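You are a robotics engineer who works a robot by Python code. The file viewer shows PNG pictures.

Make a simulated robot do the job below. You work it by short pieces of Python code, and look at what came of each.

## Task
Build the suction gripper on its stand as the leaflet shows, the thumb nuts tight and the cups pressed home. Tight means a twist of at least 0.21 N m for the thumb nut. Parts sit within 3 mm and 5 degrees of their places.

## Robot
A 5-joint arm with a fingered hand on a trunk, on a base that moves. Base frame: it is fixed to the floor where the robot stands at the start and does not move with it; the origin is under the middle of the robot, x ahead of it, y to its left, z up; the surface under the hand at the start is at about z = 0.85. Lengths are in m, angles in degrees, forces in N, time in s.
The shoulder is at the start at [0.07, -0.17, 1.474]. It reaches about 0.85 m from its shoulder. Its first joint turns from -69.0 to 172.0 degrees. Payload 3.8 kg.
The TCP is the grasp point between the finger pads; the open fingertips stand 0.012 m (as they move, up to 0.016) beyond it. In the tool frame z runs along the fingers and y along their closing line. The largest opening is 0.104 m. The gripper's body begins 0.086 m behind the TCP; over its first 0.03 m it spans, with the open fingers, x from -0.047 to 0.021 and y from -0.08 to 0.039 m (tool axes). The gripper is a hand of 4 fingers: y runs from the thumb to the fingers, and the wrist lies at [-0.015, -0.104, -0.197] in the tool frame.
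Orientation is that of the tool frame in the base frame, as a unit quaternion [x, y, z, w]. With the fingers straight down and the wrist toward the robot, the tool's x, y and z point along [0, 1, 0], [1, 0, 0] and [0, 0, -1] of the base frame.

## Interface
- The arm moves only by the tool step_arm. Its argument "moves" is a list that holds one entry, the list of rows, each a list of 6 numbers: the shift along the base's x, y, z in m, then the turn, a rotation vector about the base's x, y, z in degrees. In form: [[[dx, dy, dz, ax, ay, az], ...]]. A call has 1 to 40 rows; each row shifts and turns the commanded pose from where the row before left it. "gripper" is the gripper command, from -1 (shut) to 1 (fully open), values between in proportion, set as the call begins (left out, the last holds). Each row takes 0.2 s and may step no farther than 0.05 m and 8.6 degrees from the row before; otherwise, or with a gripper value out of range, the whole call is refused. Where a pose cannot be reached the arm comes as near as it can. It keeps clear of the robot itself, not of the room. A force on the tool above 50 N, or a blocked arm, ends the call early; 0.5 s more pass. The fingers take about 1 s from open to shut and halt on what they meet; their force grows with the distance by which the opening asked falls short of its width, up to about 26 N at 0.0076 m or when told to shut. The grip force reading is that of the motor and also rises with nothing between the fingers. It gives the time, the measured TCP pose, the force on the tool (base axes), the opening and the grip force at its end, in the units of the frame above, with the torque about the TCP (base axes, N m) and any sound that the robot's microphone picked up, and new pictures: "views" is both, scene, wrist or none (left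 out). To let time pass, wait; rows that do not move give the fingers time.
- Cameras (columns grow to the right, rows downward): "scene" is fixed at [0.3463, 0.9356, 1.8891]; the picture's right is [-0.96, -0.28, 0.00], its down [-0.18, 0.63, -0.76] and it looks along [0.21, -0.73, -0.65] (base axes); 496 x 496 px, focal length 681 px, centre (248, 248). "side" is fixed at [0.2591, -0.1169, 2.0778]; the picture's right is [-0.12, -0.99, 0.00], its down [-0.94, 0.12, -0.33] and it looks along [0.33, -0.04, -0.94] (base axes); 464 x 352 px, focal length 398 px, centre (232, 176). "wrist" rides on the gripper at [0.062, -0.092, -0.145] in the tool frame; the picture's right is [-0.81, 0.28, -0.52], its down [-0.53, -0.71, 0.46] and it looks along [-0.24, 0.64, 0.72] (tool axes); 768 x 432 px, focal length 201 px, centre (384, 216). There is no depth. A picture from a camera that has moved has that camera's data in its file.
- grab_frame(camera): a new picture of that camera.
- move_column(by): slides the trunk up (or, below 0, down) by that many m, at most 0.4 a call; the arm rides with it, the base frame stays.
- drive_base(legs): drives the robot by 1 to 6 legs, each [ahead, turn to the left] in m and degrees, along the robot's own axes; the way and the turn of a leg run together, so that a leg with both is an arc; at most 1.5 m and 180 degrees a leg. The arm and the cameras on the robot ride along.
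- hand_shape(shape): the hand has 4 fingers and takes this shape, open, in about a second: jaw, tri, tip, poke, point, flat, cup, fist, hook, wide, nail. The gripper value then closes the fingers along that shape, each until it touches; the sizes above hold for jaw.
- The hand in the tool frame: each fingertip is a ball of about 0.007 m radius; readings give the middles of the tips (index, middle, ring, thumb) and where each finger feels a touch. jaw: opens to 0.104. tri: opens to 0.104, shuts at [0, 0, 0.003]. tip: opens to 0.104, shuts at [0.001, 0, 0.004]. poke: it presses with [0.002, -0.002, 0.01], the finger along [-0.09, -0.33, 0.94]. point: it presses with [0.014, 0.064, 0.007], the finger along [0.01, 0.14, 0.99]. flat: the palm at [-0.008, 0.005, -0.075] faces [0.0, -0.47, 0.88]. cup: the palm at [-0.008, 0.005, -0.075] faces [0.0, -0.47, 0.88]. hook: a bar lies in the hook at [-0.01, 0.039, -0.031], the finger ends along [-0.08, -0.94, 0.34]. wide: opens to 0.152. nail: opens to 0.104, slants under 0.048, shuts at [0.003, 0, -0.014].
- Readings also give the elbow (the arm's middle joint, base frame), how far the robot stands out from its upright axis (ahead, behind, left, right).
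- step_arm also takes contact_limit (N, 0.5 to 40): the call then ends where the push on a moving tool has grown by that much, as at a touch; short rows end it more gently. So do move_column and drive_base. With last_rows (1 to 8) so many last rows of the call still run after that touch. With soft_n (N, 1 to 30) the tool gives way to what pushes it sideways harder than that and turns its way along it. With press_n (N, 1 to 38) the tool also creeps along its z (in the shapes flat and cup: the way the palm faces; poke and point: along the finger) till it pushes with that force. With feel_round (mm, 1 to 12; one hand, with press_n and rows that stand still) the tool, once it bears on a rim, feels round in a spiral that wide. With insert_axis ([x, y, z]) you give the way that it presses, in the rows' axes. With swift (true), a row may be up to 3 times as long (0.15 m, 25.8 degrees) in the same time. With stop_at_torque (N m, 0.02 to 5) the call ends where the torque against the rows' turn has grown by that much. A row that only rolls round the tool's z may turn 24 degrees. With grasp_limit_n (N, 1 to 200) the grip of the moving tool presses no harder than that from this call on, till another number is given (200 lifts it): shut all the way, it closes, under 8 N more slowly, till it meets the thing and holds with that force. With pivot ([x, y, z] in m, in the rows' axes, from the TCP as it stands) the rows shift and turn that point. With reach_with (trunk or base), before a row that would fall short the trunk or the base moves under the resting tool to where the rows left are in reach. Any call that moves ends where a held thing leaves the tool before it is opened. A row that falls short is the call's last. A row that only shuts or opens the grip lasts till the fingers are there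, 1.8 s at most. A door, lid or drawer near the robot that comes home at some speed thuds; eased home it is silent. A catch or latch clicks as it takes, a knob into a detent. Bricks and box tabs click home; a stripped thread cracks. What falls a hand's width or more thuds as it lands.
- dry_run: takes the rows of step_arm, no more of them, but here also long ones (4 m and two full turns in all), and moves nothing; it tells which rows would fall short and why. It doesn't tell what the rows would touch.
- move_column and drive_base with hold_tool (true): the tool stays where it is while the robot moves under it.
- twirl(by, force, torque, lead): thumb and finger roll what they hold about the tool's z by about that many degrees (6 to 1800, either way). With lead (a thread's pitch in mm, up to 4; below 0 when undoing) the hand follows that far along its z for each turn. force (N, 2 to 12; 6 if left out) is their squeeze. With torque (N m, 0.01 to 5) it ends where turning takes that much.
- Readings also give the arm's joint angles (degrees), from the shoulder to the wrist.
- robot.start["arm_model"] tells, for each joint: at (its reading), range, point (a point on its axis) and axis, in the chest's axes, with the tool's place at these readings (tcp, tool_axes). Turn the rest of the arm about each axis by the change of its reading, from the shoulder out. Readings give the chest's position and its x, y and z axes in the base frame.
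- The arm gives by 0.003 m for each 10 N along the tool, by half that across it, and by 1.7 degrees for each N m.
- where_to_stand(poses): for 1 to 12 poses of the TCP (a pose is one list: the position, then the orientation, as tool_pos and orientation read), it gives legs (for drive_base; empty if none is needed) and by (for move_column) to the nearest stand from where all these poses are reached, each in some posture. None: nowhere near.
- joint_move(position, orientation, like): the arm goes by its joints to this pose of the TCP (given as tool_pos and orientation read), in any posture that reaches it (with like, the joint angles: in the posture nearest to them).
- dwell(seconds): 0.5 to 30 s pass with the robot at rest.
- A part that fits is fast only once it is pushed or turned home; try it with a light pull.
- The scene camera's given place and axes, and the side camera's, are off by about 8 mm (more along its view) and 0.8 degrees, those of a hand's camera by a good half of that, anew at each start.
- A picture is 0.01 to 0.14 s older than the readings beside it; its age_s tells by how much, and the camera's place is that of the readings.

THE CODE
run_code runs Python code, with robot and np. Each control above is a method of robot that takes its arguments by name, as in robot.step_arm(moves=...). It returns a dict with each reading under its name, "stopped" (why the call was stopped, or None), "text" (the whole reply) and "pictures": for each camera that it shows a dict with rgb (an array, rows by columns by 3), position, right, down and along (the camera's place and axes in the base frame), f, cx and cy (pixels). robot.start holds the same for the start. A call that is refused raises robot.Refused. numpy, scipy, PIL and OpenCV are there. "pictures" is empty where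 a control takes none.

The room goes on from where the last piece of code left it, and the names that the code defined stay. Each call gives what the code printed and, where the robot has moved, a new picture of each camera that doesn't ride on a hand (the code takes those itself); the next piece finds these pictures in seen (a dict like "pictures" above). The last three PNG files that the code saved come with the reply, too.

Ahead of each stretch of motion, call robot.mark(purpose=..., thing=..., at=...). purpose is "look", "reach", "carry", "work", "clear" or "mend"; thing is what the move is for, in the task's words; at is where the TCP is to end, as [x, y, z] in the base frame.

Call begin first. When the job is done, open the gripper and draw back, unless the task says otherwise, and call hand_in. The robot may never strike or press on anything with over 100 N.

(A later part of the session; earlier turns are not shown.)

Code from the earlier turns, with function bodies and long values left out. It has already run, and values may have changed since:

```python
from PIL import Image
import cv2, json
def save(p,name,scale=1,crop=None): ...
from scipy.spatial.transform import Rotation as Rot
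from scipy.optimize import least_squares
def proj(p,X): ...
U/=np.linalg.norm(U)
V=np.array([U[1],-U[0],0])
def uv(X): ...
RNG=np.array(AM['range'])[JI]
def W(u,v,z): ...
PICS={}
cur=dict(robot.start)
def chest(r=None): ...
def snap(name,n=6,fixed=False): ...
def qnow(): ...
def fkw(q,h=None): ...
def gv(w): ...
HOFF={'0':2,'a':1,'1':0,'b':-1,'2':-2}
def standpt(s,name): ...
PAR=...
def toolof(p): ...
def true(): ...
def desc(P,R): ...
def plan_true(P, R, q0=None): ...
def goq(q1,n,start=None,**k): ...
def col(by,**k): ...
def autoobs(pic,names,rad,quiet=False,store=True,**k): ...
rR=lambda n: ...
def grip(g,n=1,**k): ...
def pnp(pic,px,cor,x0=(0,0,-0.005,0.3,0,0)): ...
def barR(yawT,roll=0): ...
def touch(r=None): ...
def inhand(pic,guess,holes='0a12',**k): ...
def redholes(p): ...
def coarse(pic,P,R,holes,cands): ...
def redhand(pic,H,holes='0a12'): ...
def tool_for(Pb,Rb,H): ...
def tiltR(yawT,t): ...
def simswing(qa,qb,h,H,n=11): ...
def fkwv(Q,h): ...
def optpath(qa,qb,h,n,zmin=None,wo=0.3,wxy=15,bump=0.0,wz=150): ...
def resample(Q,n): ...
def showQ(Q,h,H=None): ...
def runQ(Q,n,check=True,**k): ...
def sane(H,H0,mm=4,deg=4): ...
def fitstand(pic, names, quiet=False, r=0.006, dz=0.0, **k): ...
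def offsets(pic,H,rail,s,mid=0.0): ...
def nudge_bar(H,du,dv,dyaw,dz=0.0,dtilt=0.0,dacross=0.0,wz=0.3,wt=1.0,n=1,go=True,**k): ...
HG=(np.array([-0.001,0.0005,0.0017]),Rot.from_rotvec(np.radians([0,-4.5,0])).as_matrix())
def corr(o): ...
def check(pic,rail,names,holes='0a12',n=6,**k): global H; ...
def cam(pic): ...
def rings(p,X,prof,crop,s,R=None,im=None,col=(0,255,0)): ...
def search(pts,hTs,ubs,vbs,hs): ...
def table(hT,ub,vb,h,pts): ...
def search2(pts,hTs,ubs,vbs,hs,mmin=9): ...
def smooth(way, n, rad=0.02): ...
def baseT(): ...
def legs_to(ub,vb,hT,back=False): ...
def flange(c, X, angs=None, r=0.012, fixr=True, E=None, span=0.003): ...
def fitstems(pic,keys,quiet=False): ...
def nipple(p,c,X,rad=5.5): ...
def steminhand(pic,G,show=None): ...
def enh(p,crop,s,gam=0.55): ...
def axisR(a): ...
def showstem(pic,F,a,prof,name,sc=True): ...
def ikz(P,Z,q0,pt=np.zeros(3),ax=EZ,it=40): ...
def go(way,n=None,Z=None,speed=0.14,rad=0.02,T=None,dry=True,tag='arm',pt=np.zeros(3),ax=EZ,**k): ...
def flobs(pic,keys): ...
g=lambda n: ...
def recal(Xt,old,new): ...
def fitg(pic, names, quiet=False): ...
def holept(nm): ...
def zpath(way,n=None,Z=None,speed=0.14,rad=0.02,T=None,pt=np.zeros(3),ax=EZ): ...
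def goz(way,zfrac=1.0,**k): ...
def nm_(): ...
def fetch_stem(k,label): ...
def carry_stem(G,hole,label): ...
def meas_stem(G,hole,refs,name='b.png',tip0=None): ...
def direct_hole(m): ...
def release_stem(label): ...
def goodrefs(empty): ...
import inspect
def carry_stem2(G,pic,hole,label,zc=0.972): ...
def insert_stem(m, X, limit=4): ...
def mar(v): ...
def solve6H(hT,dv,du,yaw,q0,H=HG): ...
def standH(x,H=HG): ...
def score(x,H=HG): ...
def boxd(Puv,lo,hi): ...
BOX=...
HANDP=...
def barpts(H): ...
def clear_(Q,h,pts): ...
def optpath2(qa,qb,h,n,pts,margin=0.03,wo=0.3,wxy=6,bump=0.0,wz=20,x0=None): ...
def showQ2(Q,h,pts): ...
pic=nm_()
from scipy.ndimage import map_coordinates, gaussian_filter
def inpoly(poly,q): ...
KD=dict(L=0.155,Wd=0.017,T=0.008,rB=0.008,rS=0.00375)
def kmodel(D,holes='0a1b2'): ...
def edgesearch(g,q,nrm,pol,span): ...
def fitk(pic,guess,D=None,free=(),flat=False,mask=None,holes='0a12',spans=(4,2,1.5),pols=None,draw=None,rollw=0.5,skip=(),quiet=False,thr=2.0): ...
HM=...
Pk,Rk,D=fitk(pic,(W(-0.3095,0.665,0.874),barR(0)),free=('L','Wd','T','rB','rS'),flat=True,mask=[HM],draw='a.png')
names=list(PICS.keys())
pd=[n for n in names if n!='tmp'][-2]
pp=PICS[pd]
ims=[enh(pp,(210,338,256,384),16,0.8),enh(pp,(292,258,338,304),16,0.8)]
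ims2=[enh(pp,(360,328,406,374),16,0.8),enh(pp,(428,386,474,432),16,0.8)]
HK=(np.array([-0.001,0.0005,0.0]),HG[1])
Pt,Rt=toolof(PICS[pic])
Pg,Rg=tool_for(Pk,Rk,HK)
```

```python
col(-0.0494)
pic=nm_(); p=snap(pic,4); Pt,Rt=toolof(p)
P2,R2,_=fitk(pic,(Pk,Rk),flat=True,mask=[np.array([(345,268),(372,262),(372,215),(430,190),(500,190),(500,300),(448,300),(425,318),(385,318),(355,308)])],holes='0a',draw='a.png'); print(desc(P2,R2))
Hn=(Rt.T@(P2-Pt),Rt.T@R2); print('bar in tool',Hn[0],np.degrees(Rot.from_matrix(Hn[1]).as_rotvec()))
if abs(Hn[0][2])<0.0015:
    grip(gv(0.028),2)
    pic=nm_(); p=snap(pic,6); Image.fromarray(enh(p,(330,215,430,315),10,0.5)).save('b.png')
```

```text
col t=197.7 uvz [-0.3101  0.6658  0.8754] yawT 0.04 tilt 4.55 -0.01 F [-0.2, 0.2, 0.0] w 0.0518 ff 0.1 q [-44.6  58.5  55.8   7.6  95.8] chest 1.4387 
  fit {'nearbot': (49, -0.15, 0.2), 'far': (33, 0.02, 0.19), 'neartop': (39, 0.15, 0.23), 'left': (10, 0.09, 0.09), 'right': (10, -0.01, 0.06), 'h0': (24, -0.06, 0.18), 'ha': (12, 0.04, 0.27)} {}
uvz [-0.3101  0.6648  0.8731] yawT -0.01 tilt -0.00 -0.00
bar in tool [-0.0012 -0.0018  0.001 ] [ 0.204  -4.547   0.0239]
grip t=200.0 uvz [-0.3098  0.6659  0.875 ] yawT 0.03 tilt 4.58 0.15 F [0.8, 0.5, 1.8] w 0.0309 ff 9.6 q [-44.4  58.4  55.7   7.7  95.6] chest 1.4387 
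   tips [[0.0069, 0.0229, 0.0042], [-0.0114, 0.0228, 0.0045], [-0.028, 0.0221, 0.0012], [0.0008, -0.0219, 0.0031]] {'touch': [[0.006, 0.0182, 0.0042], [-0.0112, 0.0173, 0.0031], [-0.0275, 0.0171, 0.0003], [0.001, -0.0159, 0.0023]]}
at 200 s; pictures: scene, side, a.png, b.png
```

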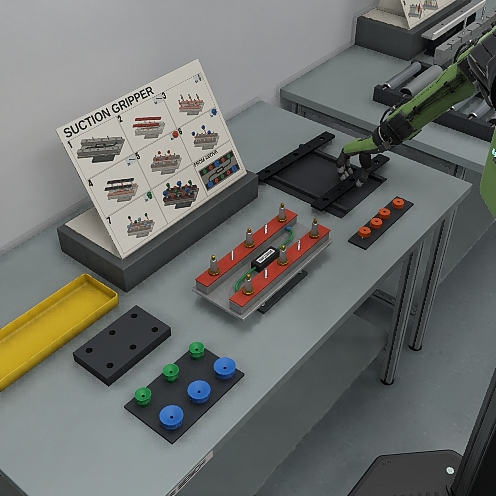

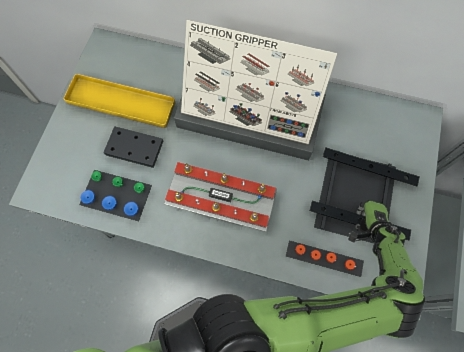

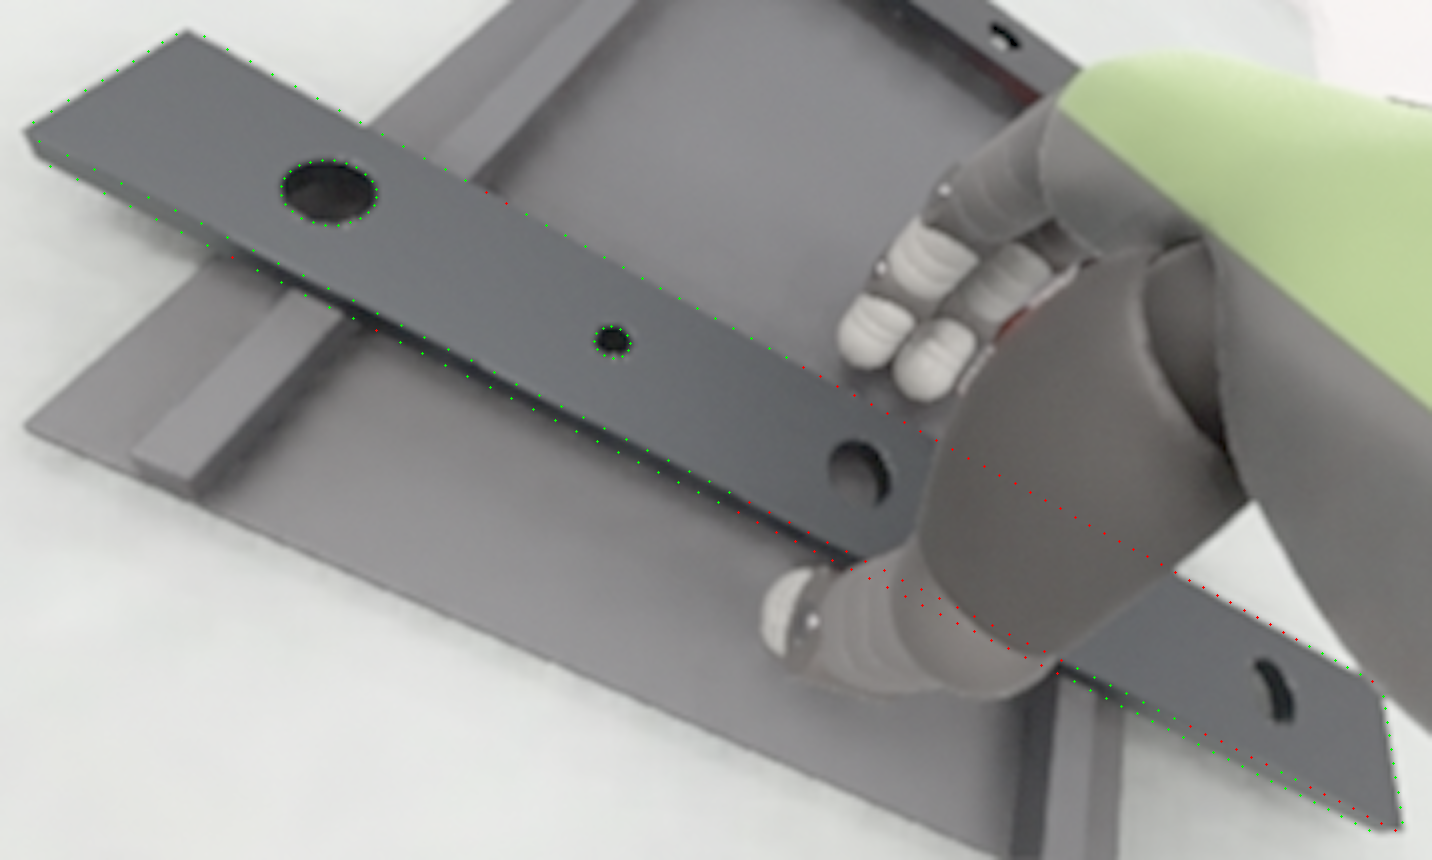

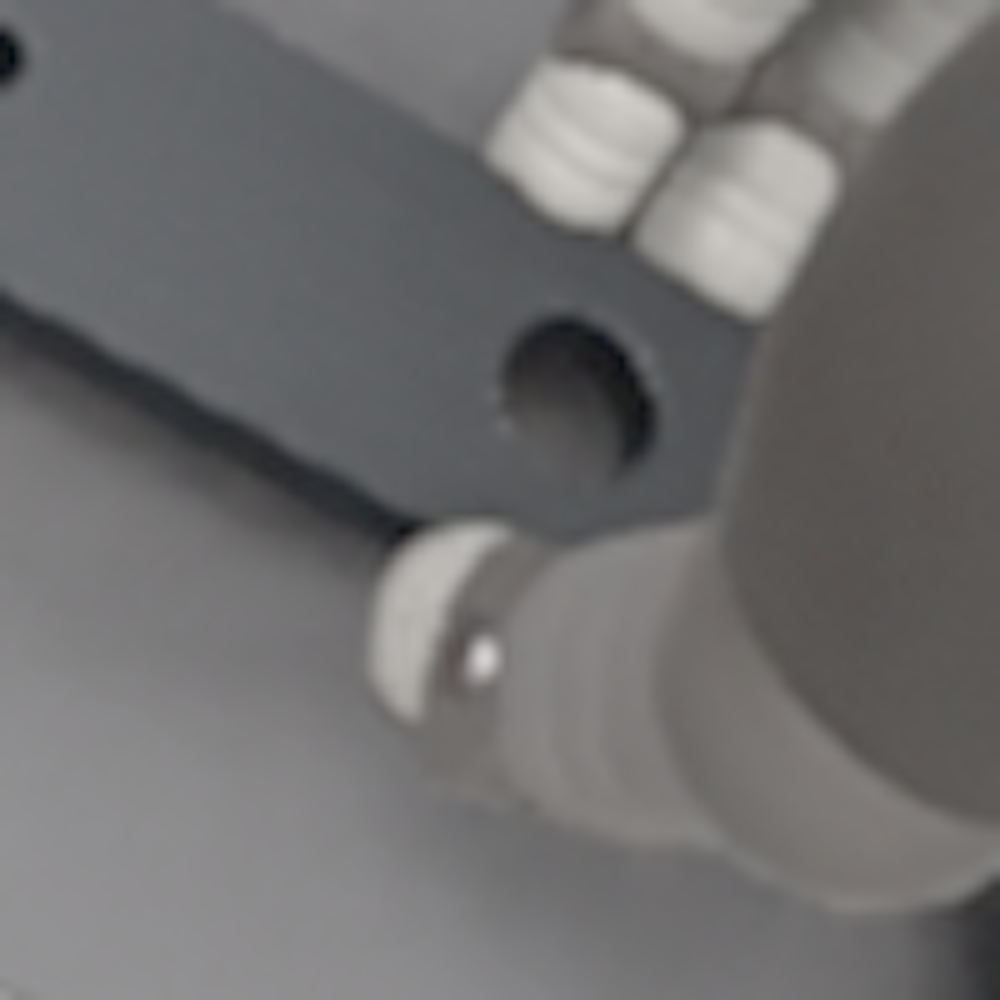

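```python
grip(gv(0.0245),1)
robot.mark(purpose='carry',thing='first black bar',at=list(map(float,W(0.1204,0.6616,0.948))))
col(1.4869-chest()[0][2]-0.0003); touch()
HM2=np.array([(362,268),(372,262),(385,268),(398,262),(398,243),(374,232),(374,215),(430,190),(520,190),(520,300),(480,285),(452,292),(425,318),(385,318),(362,300)])
def inhandk(pic,H,draw='a.png',**k):
    Pt,Rt=toolof(PICS[pic]); P,R,_=fitk(pic,(Pt+Rt@H[0],Rt@H[1]),mask=[HM2],draw=draw,**k)
    o=(Rt.T@(P-Pt),Rt.T@R); print('  in tool',(o[0]*1000).round(2),np.degrees(Rot.from_matrix(o[1]).as_rotvec()).round(2),'| world',desc(P,R)); return o
pic=nm_(); p=snap(pic,8,True); H1=inhandk(pic,(np.array([-0.0012,0.0005,0.001]),Hn[1]),holes='0a1')
print(robot.dwell(seconds=0.5)['ft_force'] if False else cur['ft_force'],cur['ft_torque'])
```

```text
grip t=200.7 uvz [-0.3095  0.6661  0.8746] yawT 0.12 tilt 4.58 0.16 F [1.9, -1.1, 3.5] w 0.0293 ff 19.9 q [-44.5  58.4  55.7   7.8  95.5] chest 1.4387 
   tips [[0.0051, 0.0225, 0.0036], [-0.0105, 0.0217, 0.0041], [-0.0268, 0.0213, 0.0005], [0.0011, -0.0214, 0.0027]] {'touch': [[0.0058, 0.0177, 0.0039], [-0.0107, 0.0182, 0.0031], [-0.0266, 0.017, 0.0004], [0.0009, -0.0156, 0.0022]]}
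col t=201.9 uvz [-0.31    0.665   0.9215] yawT 0.03 tilt 4.64 0.06 F [-0.6, -0.5, -2.7] w 0.0292 ff 15.8 q [-44.8  58.5  55.9   7.6  95.9] chest 1.4857 
   touch [[0.0062, 0.0168, 0.0045], [-0.0108, 0.0172, 0.0039], [-0.0264, 0.0155, 0.0012], [-0.0003, -0.0168, 0.003]] {}
  fit {'far': (44, 0.07, 0.14), 'nearbot': (53, 0.02, 0.11), 'neartop': (42, 0.0, 0.27), 'left': (10, 0.04, 0.08), 'right': (10, -0.04, 0.06), 'h0': (22, -0.32, 0.49), 'ha': (12, -0.51, 0.51), 'h1': (21, -0.29, 0.29)} {}
  in tool [-1.06  0.7   0.99] [ 0.14 -5.02  1.65] | world uvz [-0.3091  0.6655  0.9193] yawT -1.66 tilt -0.24 -0.11
[-0.6, -0.5, -2.7] [-0.02, -0.02, -0.01]
at 202 s; pictures: scene, side, a.png
```

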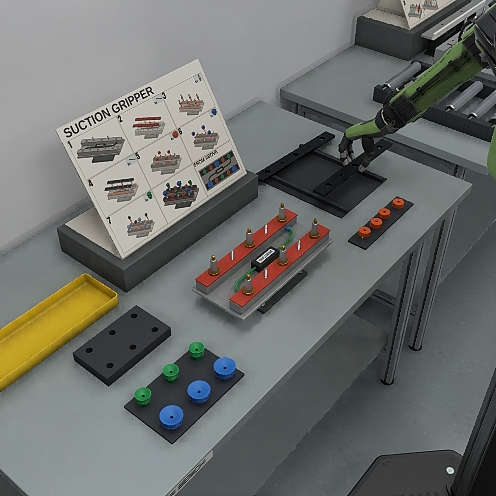

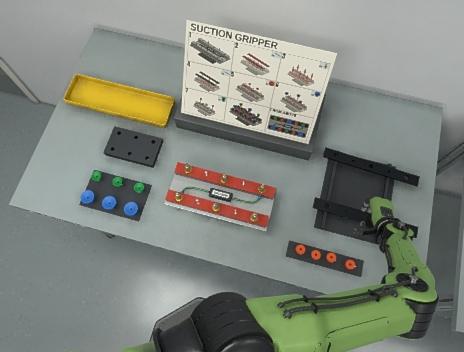

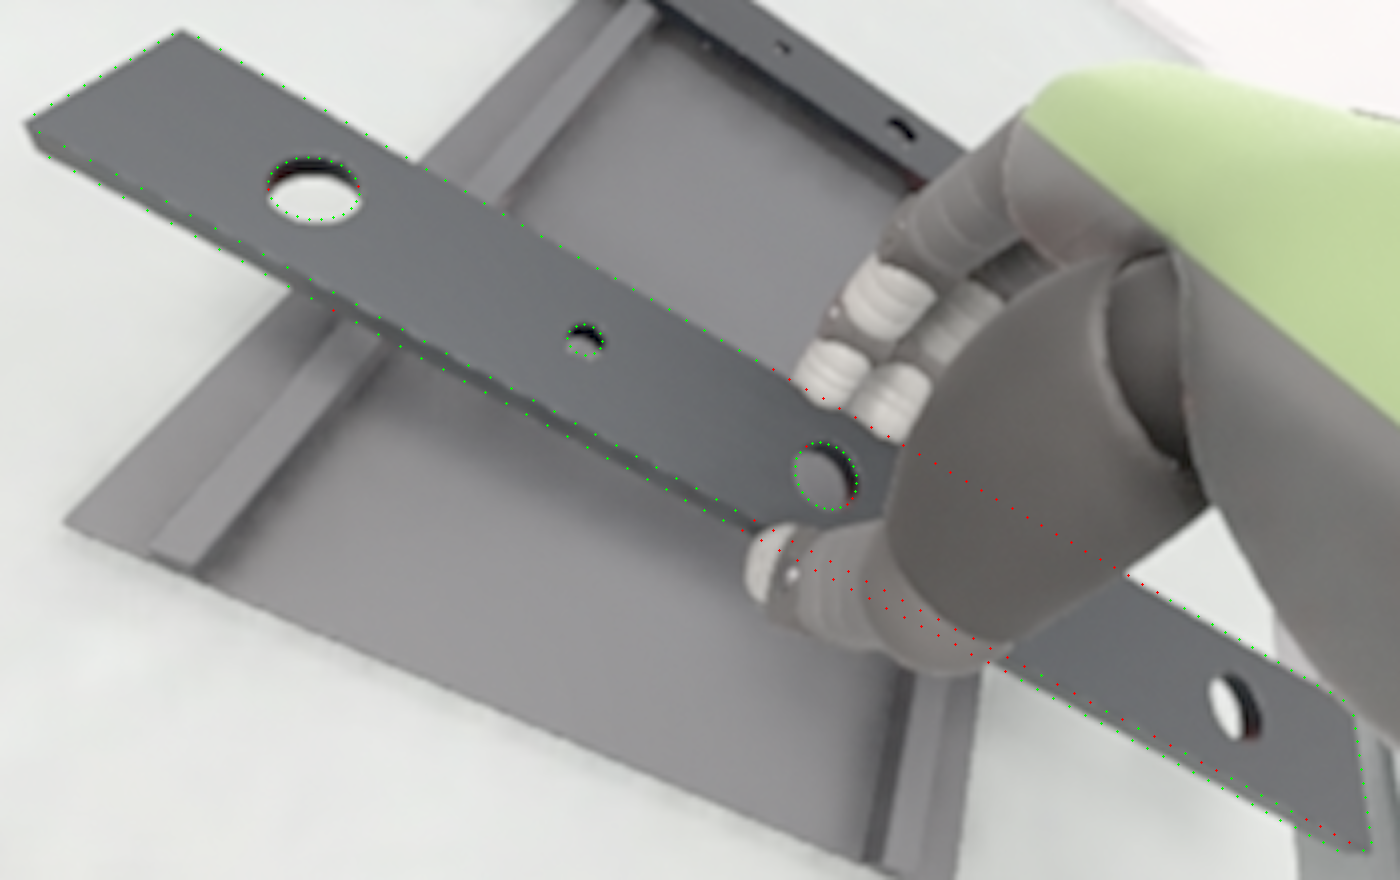

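```python
H1=inhandk(pic,H1,holes='',draw=None)
c=cam('p69')
for nm in ('F0','F1','F2','N0'):
    X=holept(nm)+[0,0,0.003]; X2,rr,e=flange(c,X,fixr=False); print(nm,(uv(X2-X)*1000).round(2),'r %.2f e %.2f'%(rr*1000,e))
Fc=holept('F1'); print(uv(Fc), PAR['stand'])
def barpose(rail,ztop,du=0,dv=0,dyaw=0):
    X=holept(rail+'1').copy(); X[2]=ztop; return X+du*U+dv*V,barR(0.15+dyaw)
for z in (0.9935,0.9475):
    q,hh,e=plan_true(*tool_for(*barpose('F',z),H1),(-5,27,102,-69,55)); print(z,q.round(1),hh,e)
```

```text
fit {'far': (44, 0.02, 0.14), 'nearbot': (53, -0.01, 0.09), 'neartop': (40, 0.07, 0.27), 'left': (10, 0.01, 0.07), 'right': (10, -0.02, 0.09)} {}
  in tool [-1.65  0.63  0.77] [ 0.54 -4.79  1.54] | world uvz [-0.3097  0.6655  0.9195] yawT -1.52 tilt -0.02 -0.51
F0 [0.07 1.79 0.  ] r 11.81 e 0.07
F1 [-0.63  2.3   0.  ] r 12.85 e 0.21
F2 [-2.88  2.92  0.  ] r 13.84 e 0.26
N0 [0.47 2.24 0.  ] r 10.62 e 0.30
[0.1206 0.6615 0.935 ] [0.1204 0.6166 0.9319 0.1506 0.0574 0.0899]
0.9935 [ -6.1  26.8 101.6 -67.   54.6] 1.4997360843273069 5.133733189095936e-13
0.9475 [ -6.1  26.8 101.6 -67.   54.6] 1.4537360843273075 1.0860814770639045e-12
at 202 s; pictures: none, as the robot has not moved
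```

```python
def plan_bar(Pb,Rb,H,q0,h=None,T=None,w=(30,10,1)):
    # joints that put the held bar at (Pb,Rb) (camera-derived frame) with the chest at h; the roll across gives way first
    Tp,TR=true() if T is None else T; Mp,Mr=fkw(qnow()); dP=Mp-Tp; dR=Mr@TR.T
    def err(q):
        P,R=fkw(q,h); R=dR.T@R; P=P-dP; e=np.degrees(Rot.from_matrix(Rb.T@R@H[1]).as_rotvec())
        return np.r_[uv(P+R@H[0]-Pb)*1000,e[2],e[1],e[0]]
    s=least_squares(lambda q:err(q)*[10,10,10,*w],q0,bounds=(RNG[:,0],RNG[:,1])); return s.x,err(s.x)
h=chest()[0][2]
qb,e=plan_bar(*barpose('F',0.9945),H1,(-6,27,101,-67,55),h); print(qb.round(1),e.round(2))
pts=np.vstack([HANDP[[0,1,2]]*[1,0.8,1],HANDP[3:],barpts(H1)])
BOX['frame']=((-0.005,0.56,0.8),(0.245,0.672,0.981)); BOX['stand']=((-0.045,0.545,0.8),(0.285,0.69,0.94))
Q=optpath2(qnow(),qb,h,14,pts,margin=0.03,bump=0.05,wxy=18); showQ2(Q,h,pts); showQ(Q,h,H1)
```

```text
[ -6.4  27.8 104.5 -69.1  55.2] [ 0.   -0.   -0.    0.   -0.01 -0.86]
[-45.  58.  56.   8.  96.] uvz [-0.3112  0.6645  0.9214] yawT 0.06 tilt 4.58 -0.02 [152. 137. 162.  33. 112.]
[-43.  59.  61.   0.  96.] uvz [-0.2789  0.6866  0.9253] yawT -0.45 tilt 3.85 1.95 [120. 110. 135.  37.  80.]
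[-40.  60.  66.  -7.  95.] uvz [-0.2462  0.706   0.9319] yawT -1.16 tilt 3.24 3.95 [ 91.  89. 114.  42.  48.]
[-38.  60.  71. -14.  94.] uvz [-0.213   0.7221  0.941 ] yawT -1.85 tilt 2.79 5.89 [70. 70. 95. 51. 30.]
[-35.  59.  76. -21.  93.] uvz [-0.179   0.7343  0.9518] yawT -2.31 tilt 2.52 7.65 [61. 58. 69. 61. 40.]
[-32.  59.  81. -28.  91.] uvz [-0.1448  0.7426  0.9641] yawT -2.57 tilt 2.40 9.21 [67. 54. 42. 72. 50.]
[-29.  58.  86. -34.  88.] uvz [-0.1109  0.7472  0.9773] yawT -2.67 tilt 2.43 10.51 [72. 58. 34. 85. 55.]
[-26.  56.  90. -40.  85.] uvz [-0.0776  0.7484  0.9906] yawT -2.63 tilt 2.61 11.50 [68. 67. 34. 98. 60.]
[-23.  54.  94. -46.  82.] uvz [-0.0454  0.7463  1.0032] yawT -2.46 tilt 2.91 12.10 [ 63.  80.  36. 110.  59.]
[-20.  51.  98. -51.  78.] uvz [-0.0143  0.7409  1.014 ] yawT -2.14 tilt 3.32 12.23 [ 51.  94.  42. 121.  65.]
[-17.  47. 101. -55.  74.] uvz [0.0154 0.7323 1.0218] yawT -1.68 tilt 3.79 11.79 [ 46. 106.  50. 129.  69.]
[-14.  43. 103. -59.  70.] uvz [0.0436 0.7203 1.0251] yawT -1.07 tilt 4.24 10.64 [ 39. 116.  61. 133.  70.]
[-11.  39. 105. -63.  65.] uvz [0.0703 0.7046 1.0226] yawT -0.30 tilt 4.60 8.62 [ 29. 124.  75. 131.  68.]
[ -9.  33. 105. -66.  60.] uvz [0.0954 0.6846 1.0129] yawT 0.61 tilt 4.75 5.53 [ 19. 133.  93. 123.  60.]
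[ -6.  28. 105. -69.  55.] uvz [0.1191 0.6605 0.9964] yawT 1.74 tilt 4.56 1.34 [  4. 131. 114. 108.  45.]
[-45.  58.  56.   8.  96.] uvz [-0.3112  0.6645  0.9214] yawT 0.06 tilt 4.58 -0.02 L [-0.158  0.669  0.92 ] R [-0.468  0.661  0.921]
[-43.  59.  61.   0.  96.] uvz [-0.2789  0.6866  0.9253] yawT -0.45 tilt 3.85 1.95 L [-0.126  0.693  0.922] R [-0.435  0.682  0.927]
[-40.  60.  66.  -7.  95.] uvz [-0.2462  0.706   0.9319] yawT -1.16 tilt 3.24 3.95 L [-0.093  0.714  0.927] R [-0.403  0.699  0.935]
[-38.  60.  71. -14.  94.] uvz [-0.213   0.7221  0.941 ] yawT -1.85 tilt 2.79 5.89 L [-0.06   0.732  0.935] R [-0.369  0.713  0.945]
[-35.  59.  76. -21.  93.] uvz [-0.179   0.7343  0.9518] yawT -2.31 tilt 2.52 7.65 L [-0.026  0.746  0.946] R [-0.335  0.724  0.957]
[-32.  59.  81. -28.  91.] uvz [-0.1448  0.7426  0.9641] yawT -2.57 tilt 2.40 9.21 L [0.008 0.755 0.958] R [-0.301  0.731  0.969]
[-29.  58.  86. -34.  88.] uvz [-0.1109  0.7472  0.9773] yawT -2.67 tilt 2.43 10.51 L [0.042 0.76  0.971] R [-0.267  0.736  0.982]
[-26.  56.  90. -40.  85.] uvz [-0.0776  0.7484  0.9906] yawT -2.63 tilt 2.61 11.50 L [0.075 0.761 0.985] R [-0.234  0.737  0.995]
[-23.  54.  94. -46.  82.] uvz [-0.0454  0.7463  1.0032] yawT -2.46 tilt 2.91 12.10 L [0.108 0.759 0.999] R [-0.202  0.735  1.006]
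[-20.  51.  98. -51.  78.] uvz [-0.0143  0.7409  1.014 ] yawT -2.14 tilt 3.32 12.23 L [0.139 0.752 1.01 ] R [-0.171  0.731  1.016]
[-17.  47. 101. -55.  74.] uvz [0.0154 0.7323 1.0218] yawT -1.68 tilt 3.79 11.79 L [0.169 0.742 1.019] R [-0.141  0.724  1.023]
[-14.  43. 103. -59.  70.] uvz [0.0436 0.7203 1.0251] yawT -1.07 tilt 4.24 10.64 L [0.197 0.728 1.024] R [-0.113  0.714  1.025]
[-11.  39. 105. -63.  65.] uvz [0.0703 0.7046 1.0226] yawT -0.30 tilt 4.60 8.62 L [0.224 0.71  1.022] R [-0.086  0.7    1.022]
[ -9.  33. 105. -66.  60.] uvz [0.0954 0.6846 1.0129] yawT 0.61 tilt 4.75 5.53 L [0.249 0.688 1.012] R [-0.061  0.683  1.012]
[ -6.  28. 105. -69.  55.] uvz [0.1191 0.6605 0.9964] yawT 1.74 tilt 4.56 1.34 L [0.273 0.661 0.995] R [-0.037  0.662  0.996]
at 202 s; pictures: none, as the robot has not moved
```

```python
BOX['frame']=((-0.02,0.56,0.8),(0.26,0.85,0.981))
Q=optpath2(qnow(),qb,h,14,pts,margin=0.028,bump=0.06,wxy=22); showQ2(Q,h,pts)
C=clear_(Q,h,pts).min(1)
if C[:-3].min()>0.024 and C.min()>0.003:
    runQ(Q,20); touch()
    pic=nm_(); p=snap(pic,8,True); save(p,'b.png',2); H2=inhandk(pic,H1,holes='')
```

```text
[-45.  58.  56.   8.  96.] uvz [-0.3112  0.6645  0.9214] yawT 0.06 tilt 4.58 -0.02 [137. 137. 162.  33. 112.]
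[-45.  62.  60.   5. 101.] uvz [-0.2846  0.6874  0.9375] yawT -0.78 tilt 6.78 0.70 [111. 109. 134.  49.  86.]
[-45.  64.  64.   2. 105.] uvz [-0.2571  0.7084  0.9536] yawT -1.54 tilt 8.71 1.46 [ 83.  91. 111.  60.  62.]
[-45.  67.  68.  -2. 109.] uvz [-0.2281  0.7264  0.9687] yawT -2.09 tilt 10.32 2.38 [54. 82. 92. 70. 56.]
[-44.  69.  73.  -6. 111.] uvz [-0.1972  0.7405  0.9821] yawT -2.31 tilt 11.59 3.54 [27. 80. 77. 80. 69.]
[-43.  70.  77. -11. 111.] uvz [-0.1641  0.7495  0.9935] yawT -2.07 tilt 12.42 4.99 [26. 77. 51. 88. 84.]
[-41.  70.  82. -16. 110.] uvz [-0.1313  0.7531  1.0026] yawT -1.47 tilt 12.52 6.74 [35. 78. 27. 97. 83.]
[-38.  68.  87. -22. 106.] uvz [-0.0987  0.7527  1.0107] yawT -0.81 tilt 12.19 8.69 [ 32.  82.  28. 105.  86.]
[-34.  65.  92. -29. 101.] uvz [-0.0666  0.7493  1.018 ] yawT -0.35 tilt 11.66 10.60 [ 38.  91.  31. 113.  76.]
[-30.  61.  97. -36.  95.] uvz [-0.0349  0.7427  1.024 ] yawT -0.19 tilt 11.05 12.10 [ 30. 100.  39. 120.  75.]
[-25.  56. 101. -42.  88.] uvz [-0.0036  0.7332  1.0277] yawT -0.28 tilt 10.38 12.81 [ 31. 109.  49. 125.  75.]
[-21.  50. 104. -49.  81.] uvz [0.0275 0.7207 1.0281] yawT -0.43 tilt 9.58 12.40 [ 31. 116.  61. 128.  73.]
[-16.  43. 106. -56.  72.] uvz [0.0583 0.7049 1.0237] yawT -0.35 tilt 8.47 10.52 [ 28. 124.  76. 127.  69.]
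[-11.  35. 106. -63.  64.] uvz [0.0888 0.6851 1.0132] yawT 0.27 tilt 6.84 6.89 [ 18. 133.  93. 122.  59.]
[ -6.  28. 105. -69.  55.] uvz [0.1191 0.6605 0.9964] yawT 1.74 tilt 4.56 1.34 [  4. 131. 114. 108.  45.]
arm t=206.3 uvz [0.1194 0.6606 0.9948] yawT 1.63 tilt 4.62 1.36 F [0.1, -0.3, -2.2] w 0.0286 ff 14.3 q [ -6.5  27.8 104.5 -69.   55.4] chest 1.4865 
   touch [[0.0058, 0.0167, 0.0038], [-0.0113, 0.0175, 0.0037], [-0.0268, 0.0157, 0.0014], [0.0011, -0.0171, 0.0037]] {}
  fit {'nearbot': (50, 0.02, 0.08), 'neartop': (35, -0.02, 0.32), 'far': (43, 0.05, 0.07), 'left': (10, -0.06, 0.13), 'right': (9, -0.15, 0.28)} {}
  in tool [0.19 0.38 0.62] [ 1.55 -5.61  1.71] | world uvz [0.1215 0.6603 0.9949] yawT -0.15 tilt -0.96 -0.23
at 206 s; pictures: scene, side, b.png, a.png
```

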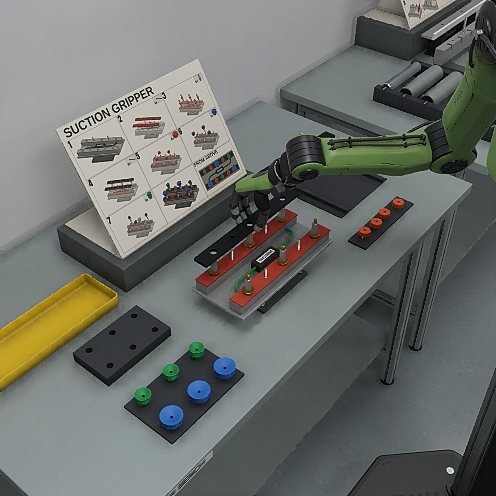

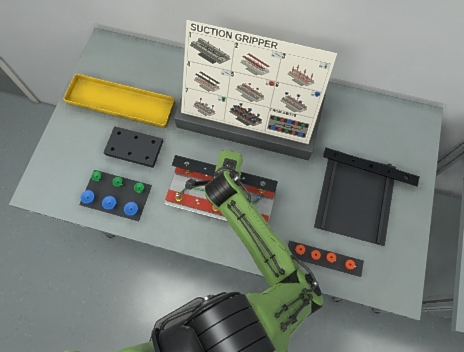

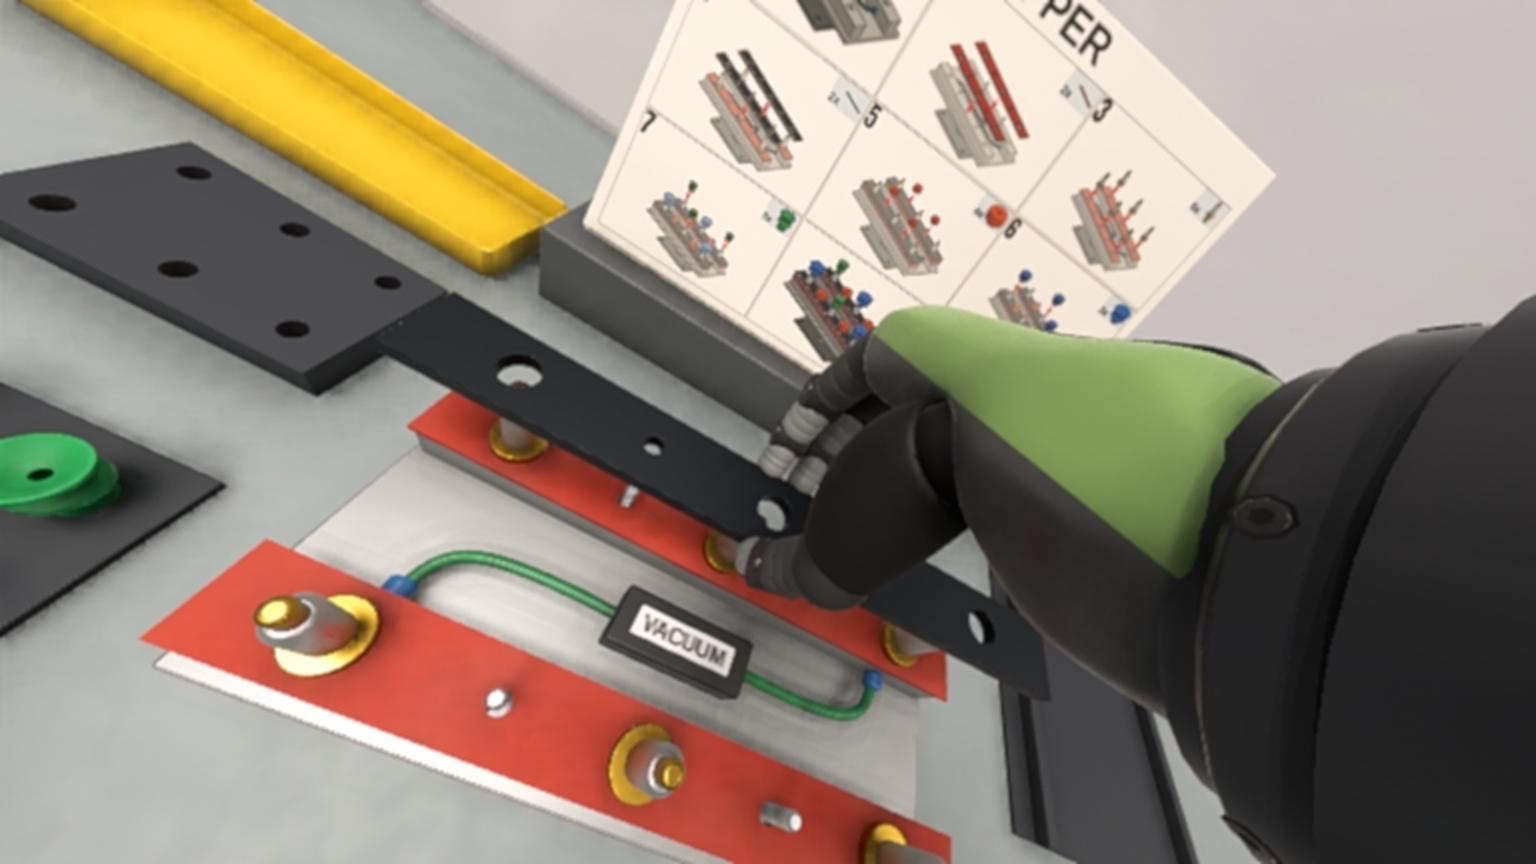

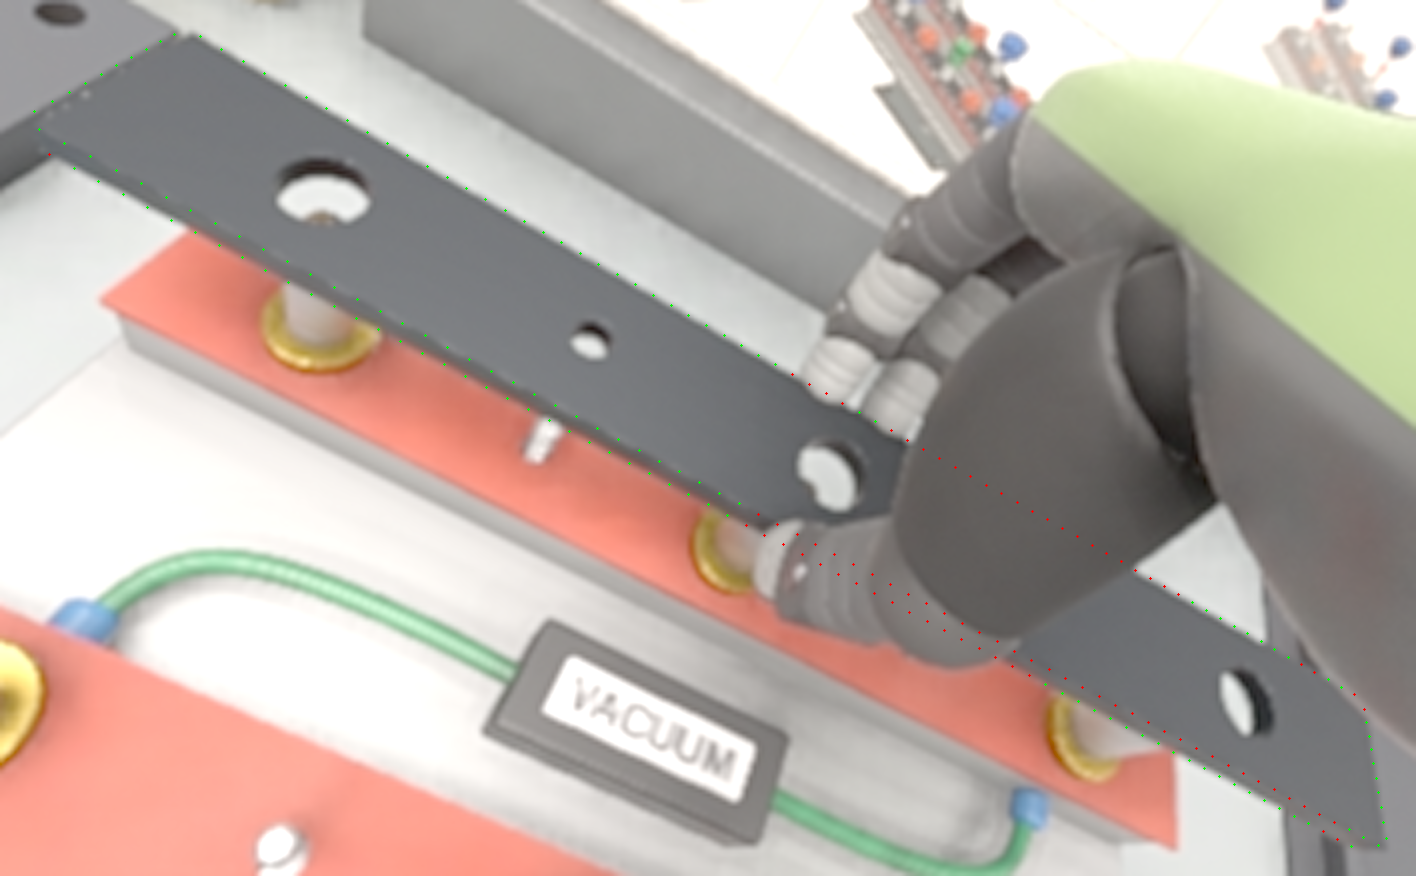

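```python
def aperture(c,P,R,h,D=KD):
    # outline of the see-through part of a hole: top rim on the near side, bottom rim on the far side
    r=D['rB'] if h in '012' else D['rS']; C=np.array([HOFF[h]*0.0575,0,0]); o=R.T@(c['position']-P)-C; a0=np.arctan2(o[1],o[0])
    sh=D['T']*np.hypot(*o[:2])/abs(o[2]); lim=np.arccos(min(0.9,sh/2/r))*0.85
    aa=np.linspace(-lim,lim,12); M=[];N=[]
    for a in a0+aa: M.append(C+[r*np.cos(a),r*np.sin(a),0]);N.append([np.cos(a),np.sin(a),0])
    for a in a0+np.pi+aa: M.append(C+[r*np.cos(a),r*np.sin(a),D['T']]);N.append([np.cos(a),np.sin(a),0])
    return np.array(M),np.array(N)
def fitk2(pic,guess,holes='0a12',edges=('far','nearbot','left','right'),mask=None,spans=(2.5,1.5,1.5),draw=None,roll=None,D=KD,thr=3):
    c=cam(pic); g=PICS[pic]['f32'].mean(-1); P,R=guess; Rg=R if roll is None else roll
    M,N,Gp=kmodel(D,''); k=np.isin(Gp,edges); M,N,Gp=M[k],N[k],Gp[k]; pol=np.ones(len(M))
    for h in holes:
        m_,n_=aperture(c,P,R,h,D); M=np.vstack([M,m_]);N=np.vstack([N,n_]);Gp=np.r_[Gp,['h'+h]*len(m_)];pol=np.r_[pol,-np.ones(len(m_))]
    for sp in spans:
        X=P+M@R.T; q=proj(c,X); tg=np.cross(N,[0,0,1.]); t=proj(c,X+1e-4*tg@R.T)-q; t/=np.linalg.norm(t,axis=1)[:,None]
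        nrm=np.c_[t[:,1],-t[:,0]]; nrm*=np.sign(((proj(c,X+1e-4*N@R.T)-q)*nrm).sum(1))[:,None]
        off,mx,ok=edgesearch(g,q,nrm,pol,sp); ok&=(mx>thr)&(q[:,0]>3)&(q[:,0]<765)&(q[:,1]>3)&(q[:,1]<429)
        for mk_ in (mask or [HM2]): ok&=~inpoly(mk_,q)
        ob=q+nrm*off[:,None]; wt=np.clip(mx/25,0.3,1)[ok]
        mk=lambda x:(P+R@x[:3]/1000,R@Rot.from_rotvec(np.radians(x[3:6])).as_matrix())
        def f(x):
            P2,R2=mk(x); return np.r_[(((proj(c,P2+M[ok]@R2.T)-ob[ok])*nrm[ok]).sum(1)+x[6]*pol[ok])*wt,np.degrees(Rot.from_matrix(Rg.T@R2).as_rotvec()[0])*0.15]
        s=least_squares(f,np.zeros(7),loss='soft_l1',f_scale=0.15); P,R=mk(s.x)
    res=s.fun[:ok.sum()]/wt
    print('  fit',{k:(int((Gp[ok]==k).sum()),round(float(np.median(res[Gp[ok]==k])),2),round(float(np.median(np.abs(res[Gp[ok]==k]))),2)) for k in dict.fromkeys(Gp[ok].tolist())},'bias %.2f'%s.x[6])
    Pt,Rt=toolof(PICS[pic]); H=(Rt.T@(P-Pt),Rt.T@R); print('  in tool',(H[0]*1000).round(2),np.degrees(Rot.from_matrix(H[1]).as_rotvec()).round(2),'| world',desc(P,R))
    return H
def world(pic,H):
    Pt,Rt=toolof(PICS[pic]); return Pt+Rt@H[0],Rt@H[1]
pl=[n for n in PICS if n!='tmp'][-2]; print(pl,pic)
Ha=fitk2(pl,world(pl,H1),holes='0a2'); H2=fitk2(pic,world(pic,Ha),holes='0a12',edges=('far','nearbot','right'))
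c=cam(pic); tiles=[]
SP=[(0.012,0),(0.012,0.004),(0.007,0.032),(0.00375,0.046)]
for nm in ('F0','Fa','F1','F2','N0','Na','N1','Nb'):
    X=standpt(PAR['stand'],nm)+[0,0,0.0031]; q=proj(c,X+[0,0,0.02])[0]; w_=40 if nm[0]=='N' else 30
    x0=int(q[0])-w_; y0=min(int(q[1])-w_,432-2*w_); cr=(x0,y0,x0+2*w_,y0+2*w_); s_=8 if nm[0]=='N' else 10
    im=rings(c,X,SP if nm[1] in '012' else [(0.003,0),(0.0025,0.0233)],cr,s_,im=enh(p,cr,s_,0.7)); tiles.append(cv2.resize(im,(480,480)))
Image.fromarray(np.vstack([np.hstack(tiles[:4]),np.hstack(tiles[4:])])).save('a.png')
```

```text
p73 p74
  fit {'nearbot': (51, -0.07, 0.09), 'far': (41, -0.05, 0.11), 'left': (10, -0.11, 0.17), 'right': (10, -0.53, 0.53), 'h0': (24, -0.05, 0.08), 'ha': (24, -0.24, 0.24), 'h2': (24, 0.07, 0.09)} bias -0.34
  in tool [-1.19  0.49  0.89] [-1.73 -4.93  1.5 ] | world uvz [-0.3092  0.6653  0.9194] yawT -1.58 tilt -0.13 1.76
  fit {'nearbot': (52, -0.02, 0.06), 'far': (41, -0.02, 0.05), 'right': (9, -0.83, 0.83), 'h0': (20, -0.08, 0.1), 'ha': (24, -0.17, 0.17), 'h1': (22, -0.03, 0.11), 'h2': (24, 0.17, 0.2)} bias -0.41
  in tool [-1.33  0.53  1.33] [-2.04 -5.52  1.49] | world uvz [0.1201 0.6605 0.9941] yawT -0.04 tilt -0.83 3.36
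at 206 s; pictures: a.png
```

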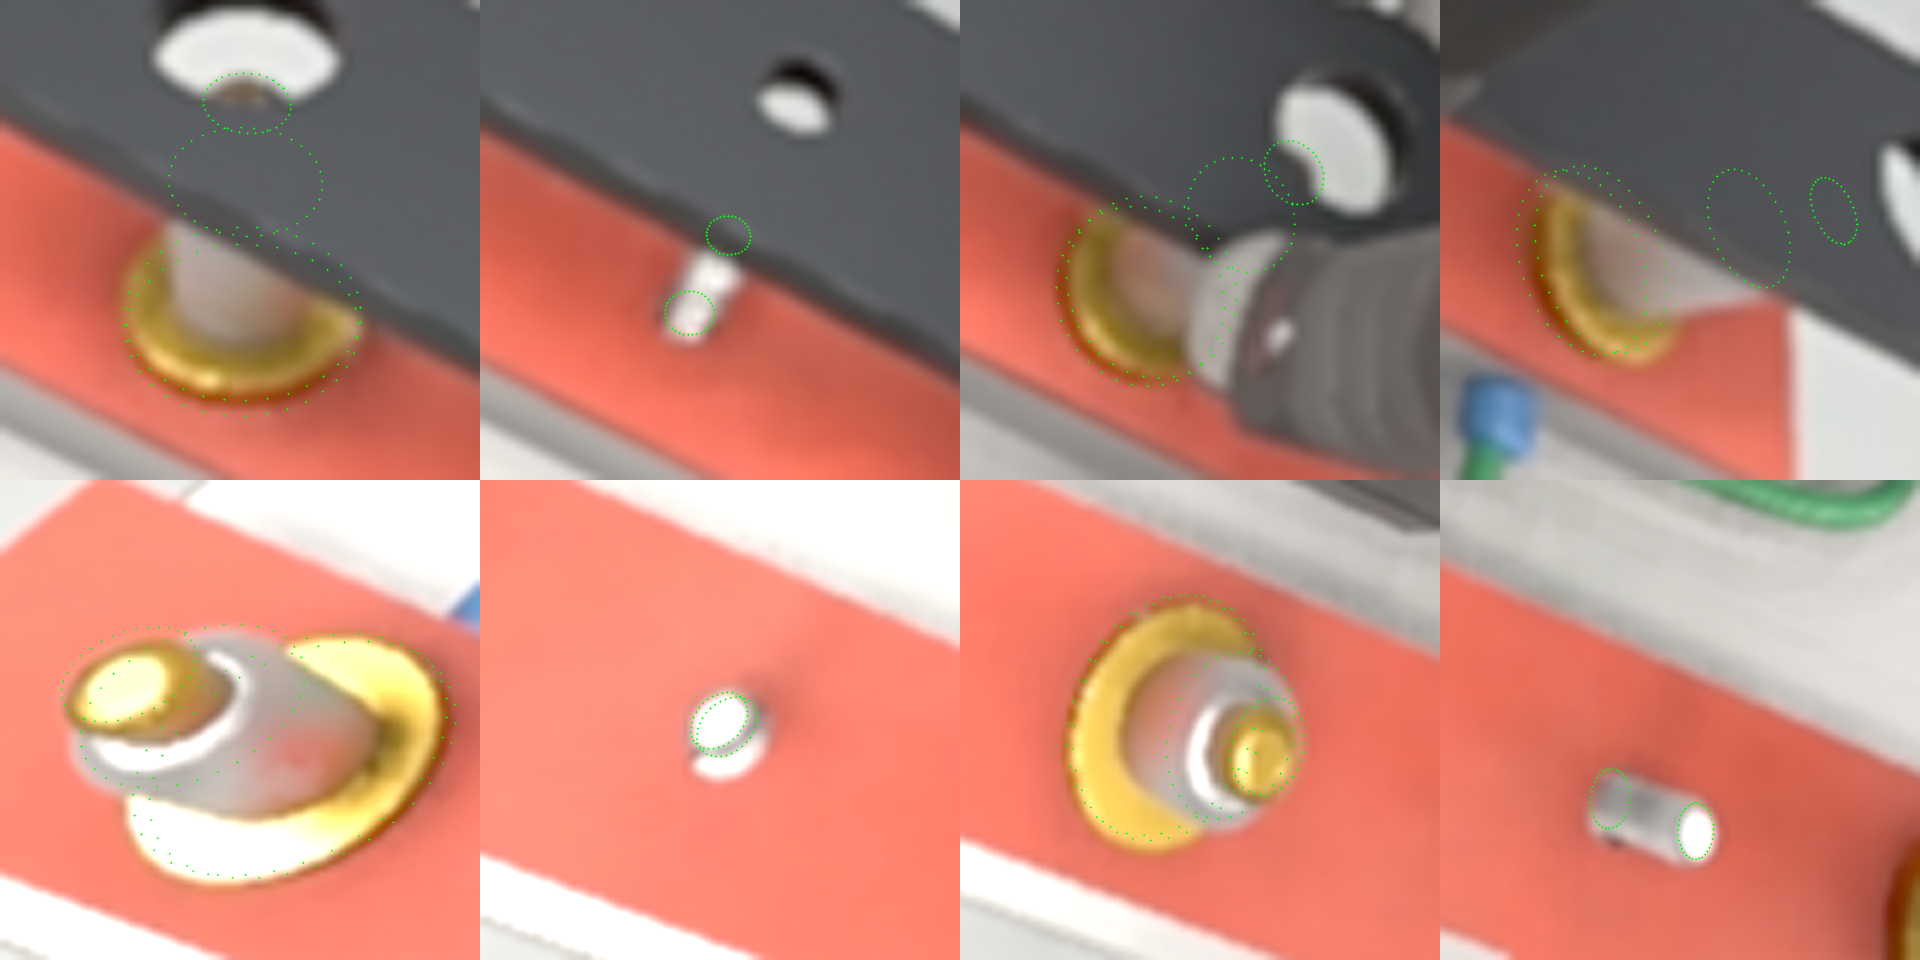

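```python
def unroll(H,roll=0.0):
    rv=Rot.from_matrix(H[1]).as_rotvec(); rv[0]=np.radians(roll); return (H[0],Rot.from_rotvec(rv).as_matrix())
H2=unroll(H2); T=toolof(p)
qb,e=plan_bar(*barpose('F',0.9800,0.0,-0.0003),H2,qnow(),chest()[0][2],T); print(qb.round(2),qnow(),e.round(2))
goq(qb,3,contact_limit=4); touch()
pic=nm_(); p=snap(pic,8,True)
def holetiles(pic,H,rail,name='a.png',zs=(0.046,),hs='0a12'):
    p=PICS[pic]; c=cam(pic); P,R=world(pic,H); tiles=[]
    for h in hs:
        X=P+R[:,0]*HOFF[h]*0.0575; q=proj(c,X)[0]; w_=18; cr=(int(q[0])-w_,int(q[1])-w_,int(q[0])+w_,int(q[1])+w_)
        im=rings(c,X,[(KD['rB'] if h in '012' else KD['rS'],0)],cr,13,im=enh(p,cr,13,0.55),R=R)
        im=rings(c,standpt(PAR['stand'],rail+h)+[0,0,0.0031],[(0.0033,z) for z in zs] if h in '012' else [(0.0025,0.0233)],cr,13,im=im,col=(255,0,0)); tiles.append(np.hstack([im.transpose(1,0,2),enh(p,cr,13,0.55).transpose(1,0,2)]).transpose(1,0,2))
    Image.fromarray(np.hstack(tiles)).save(name)
H3=fitk2(pic,world(pic,H2),holes='a',edges=('far','nearbot','right','left')); holetiles(pic,H3,'F')
```

```text
[ -6.67  27.14 101.84 -65.69  55.51] [ -6.5  27.8 104.5 -69.   55.4] [ 0.   -0.   -0.    0.   -0.01 -1.11]
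arm t=207.4 uvz [0.1203 0.6628 0.9833] yawT 1.63 tilt 5.42 1.21 F [0.3, 0.7, -1.3] w 0.0286 ff 13.9 q [ -6.5  27.1 101.7 -65.8  55.4] chest 1.4865 
   touch [[0.0062, 0.0168, 0.0039], [-0.0113, 0.0172, 0.0033], [-0.0268, 0.0173, 0.0014], [-0.0007, -0.0172, 0.0032]] {}
  fit {'nearbot': (52, -0.01, 0.13), 'far': (41, -0.02, 0.05), 'right': (9, 0.16, 0.33), 'ha': (24, -0.04, 0.08)} bias -0.62
  in tool [-1.23 -0.45 -0.41] [-1.56 -5.49  1.56] | world uvz [0.1205 0.6614 0.9824] yawT 0.03 tilt 0.06 2.72
at 207 s; pictures: scene, side, a.png
```

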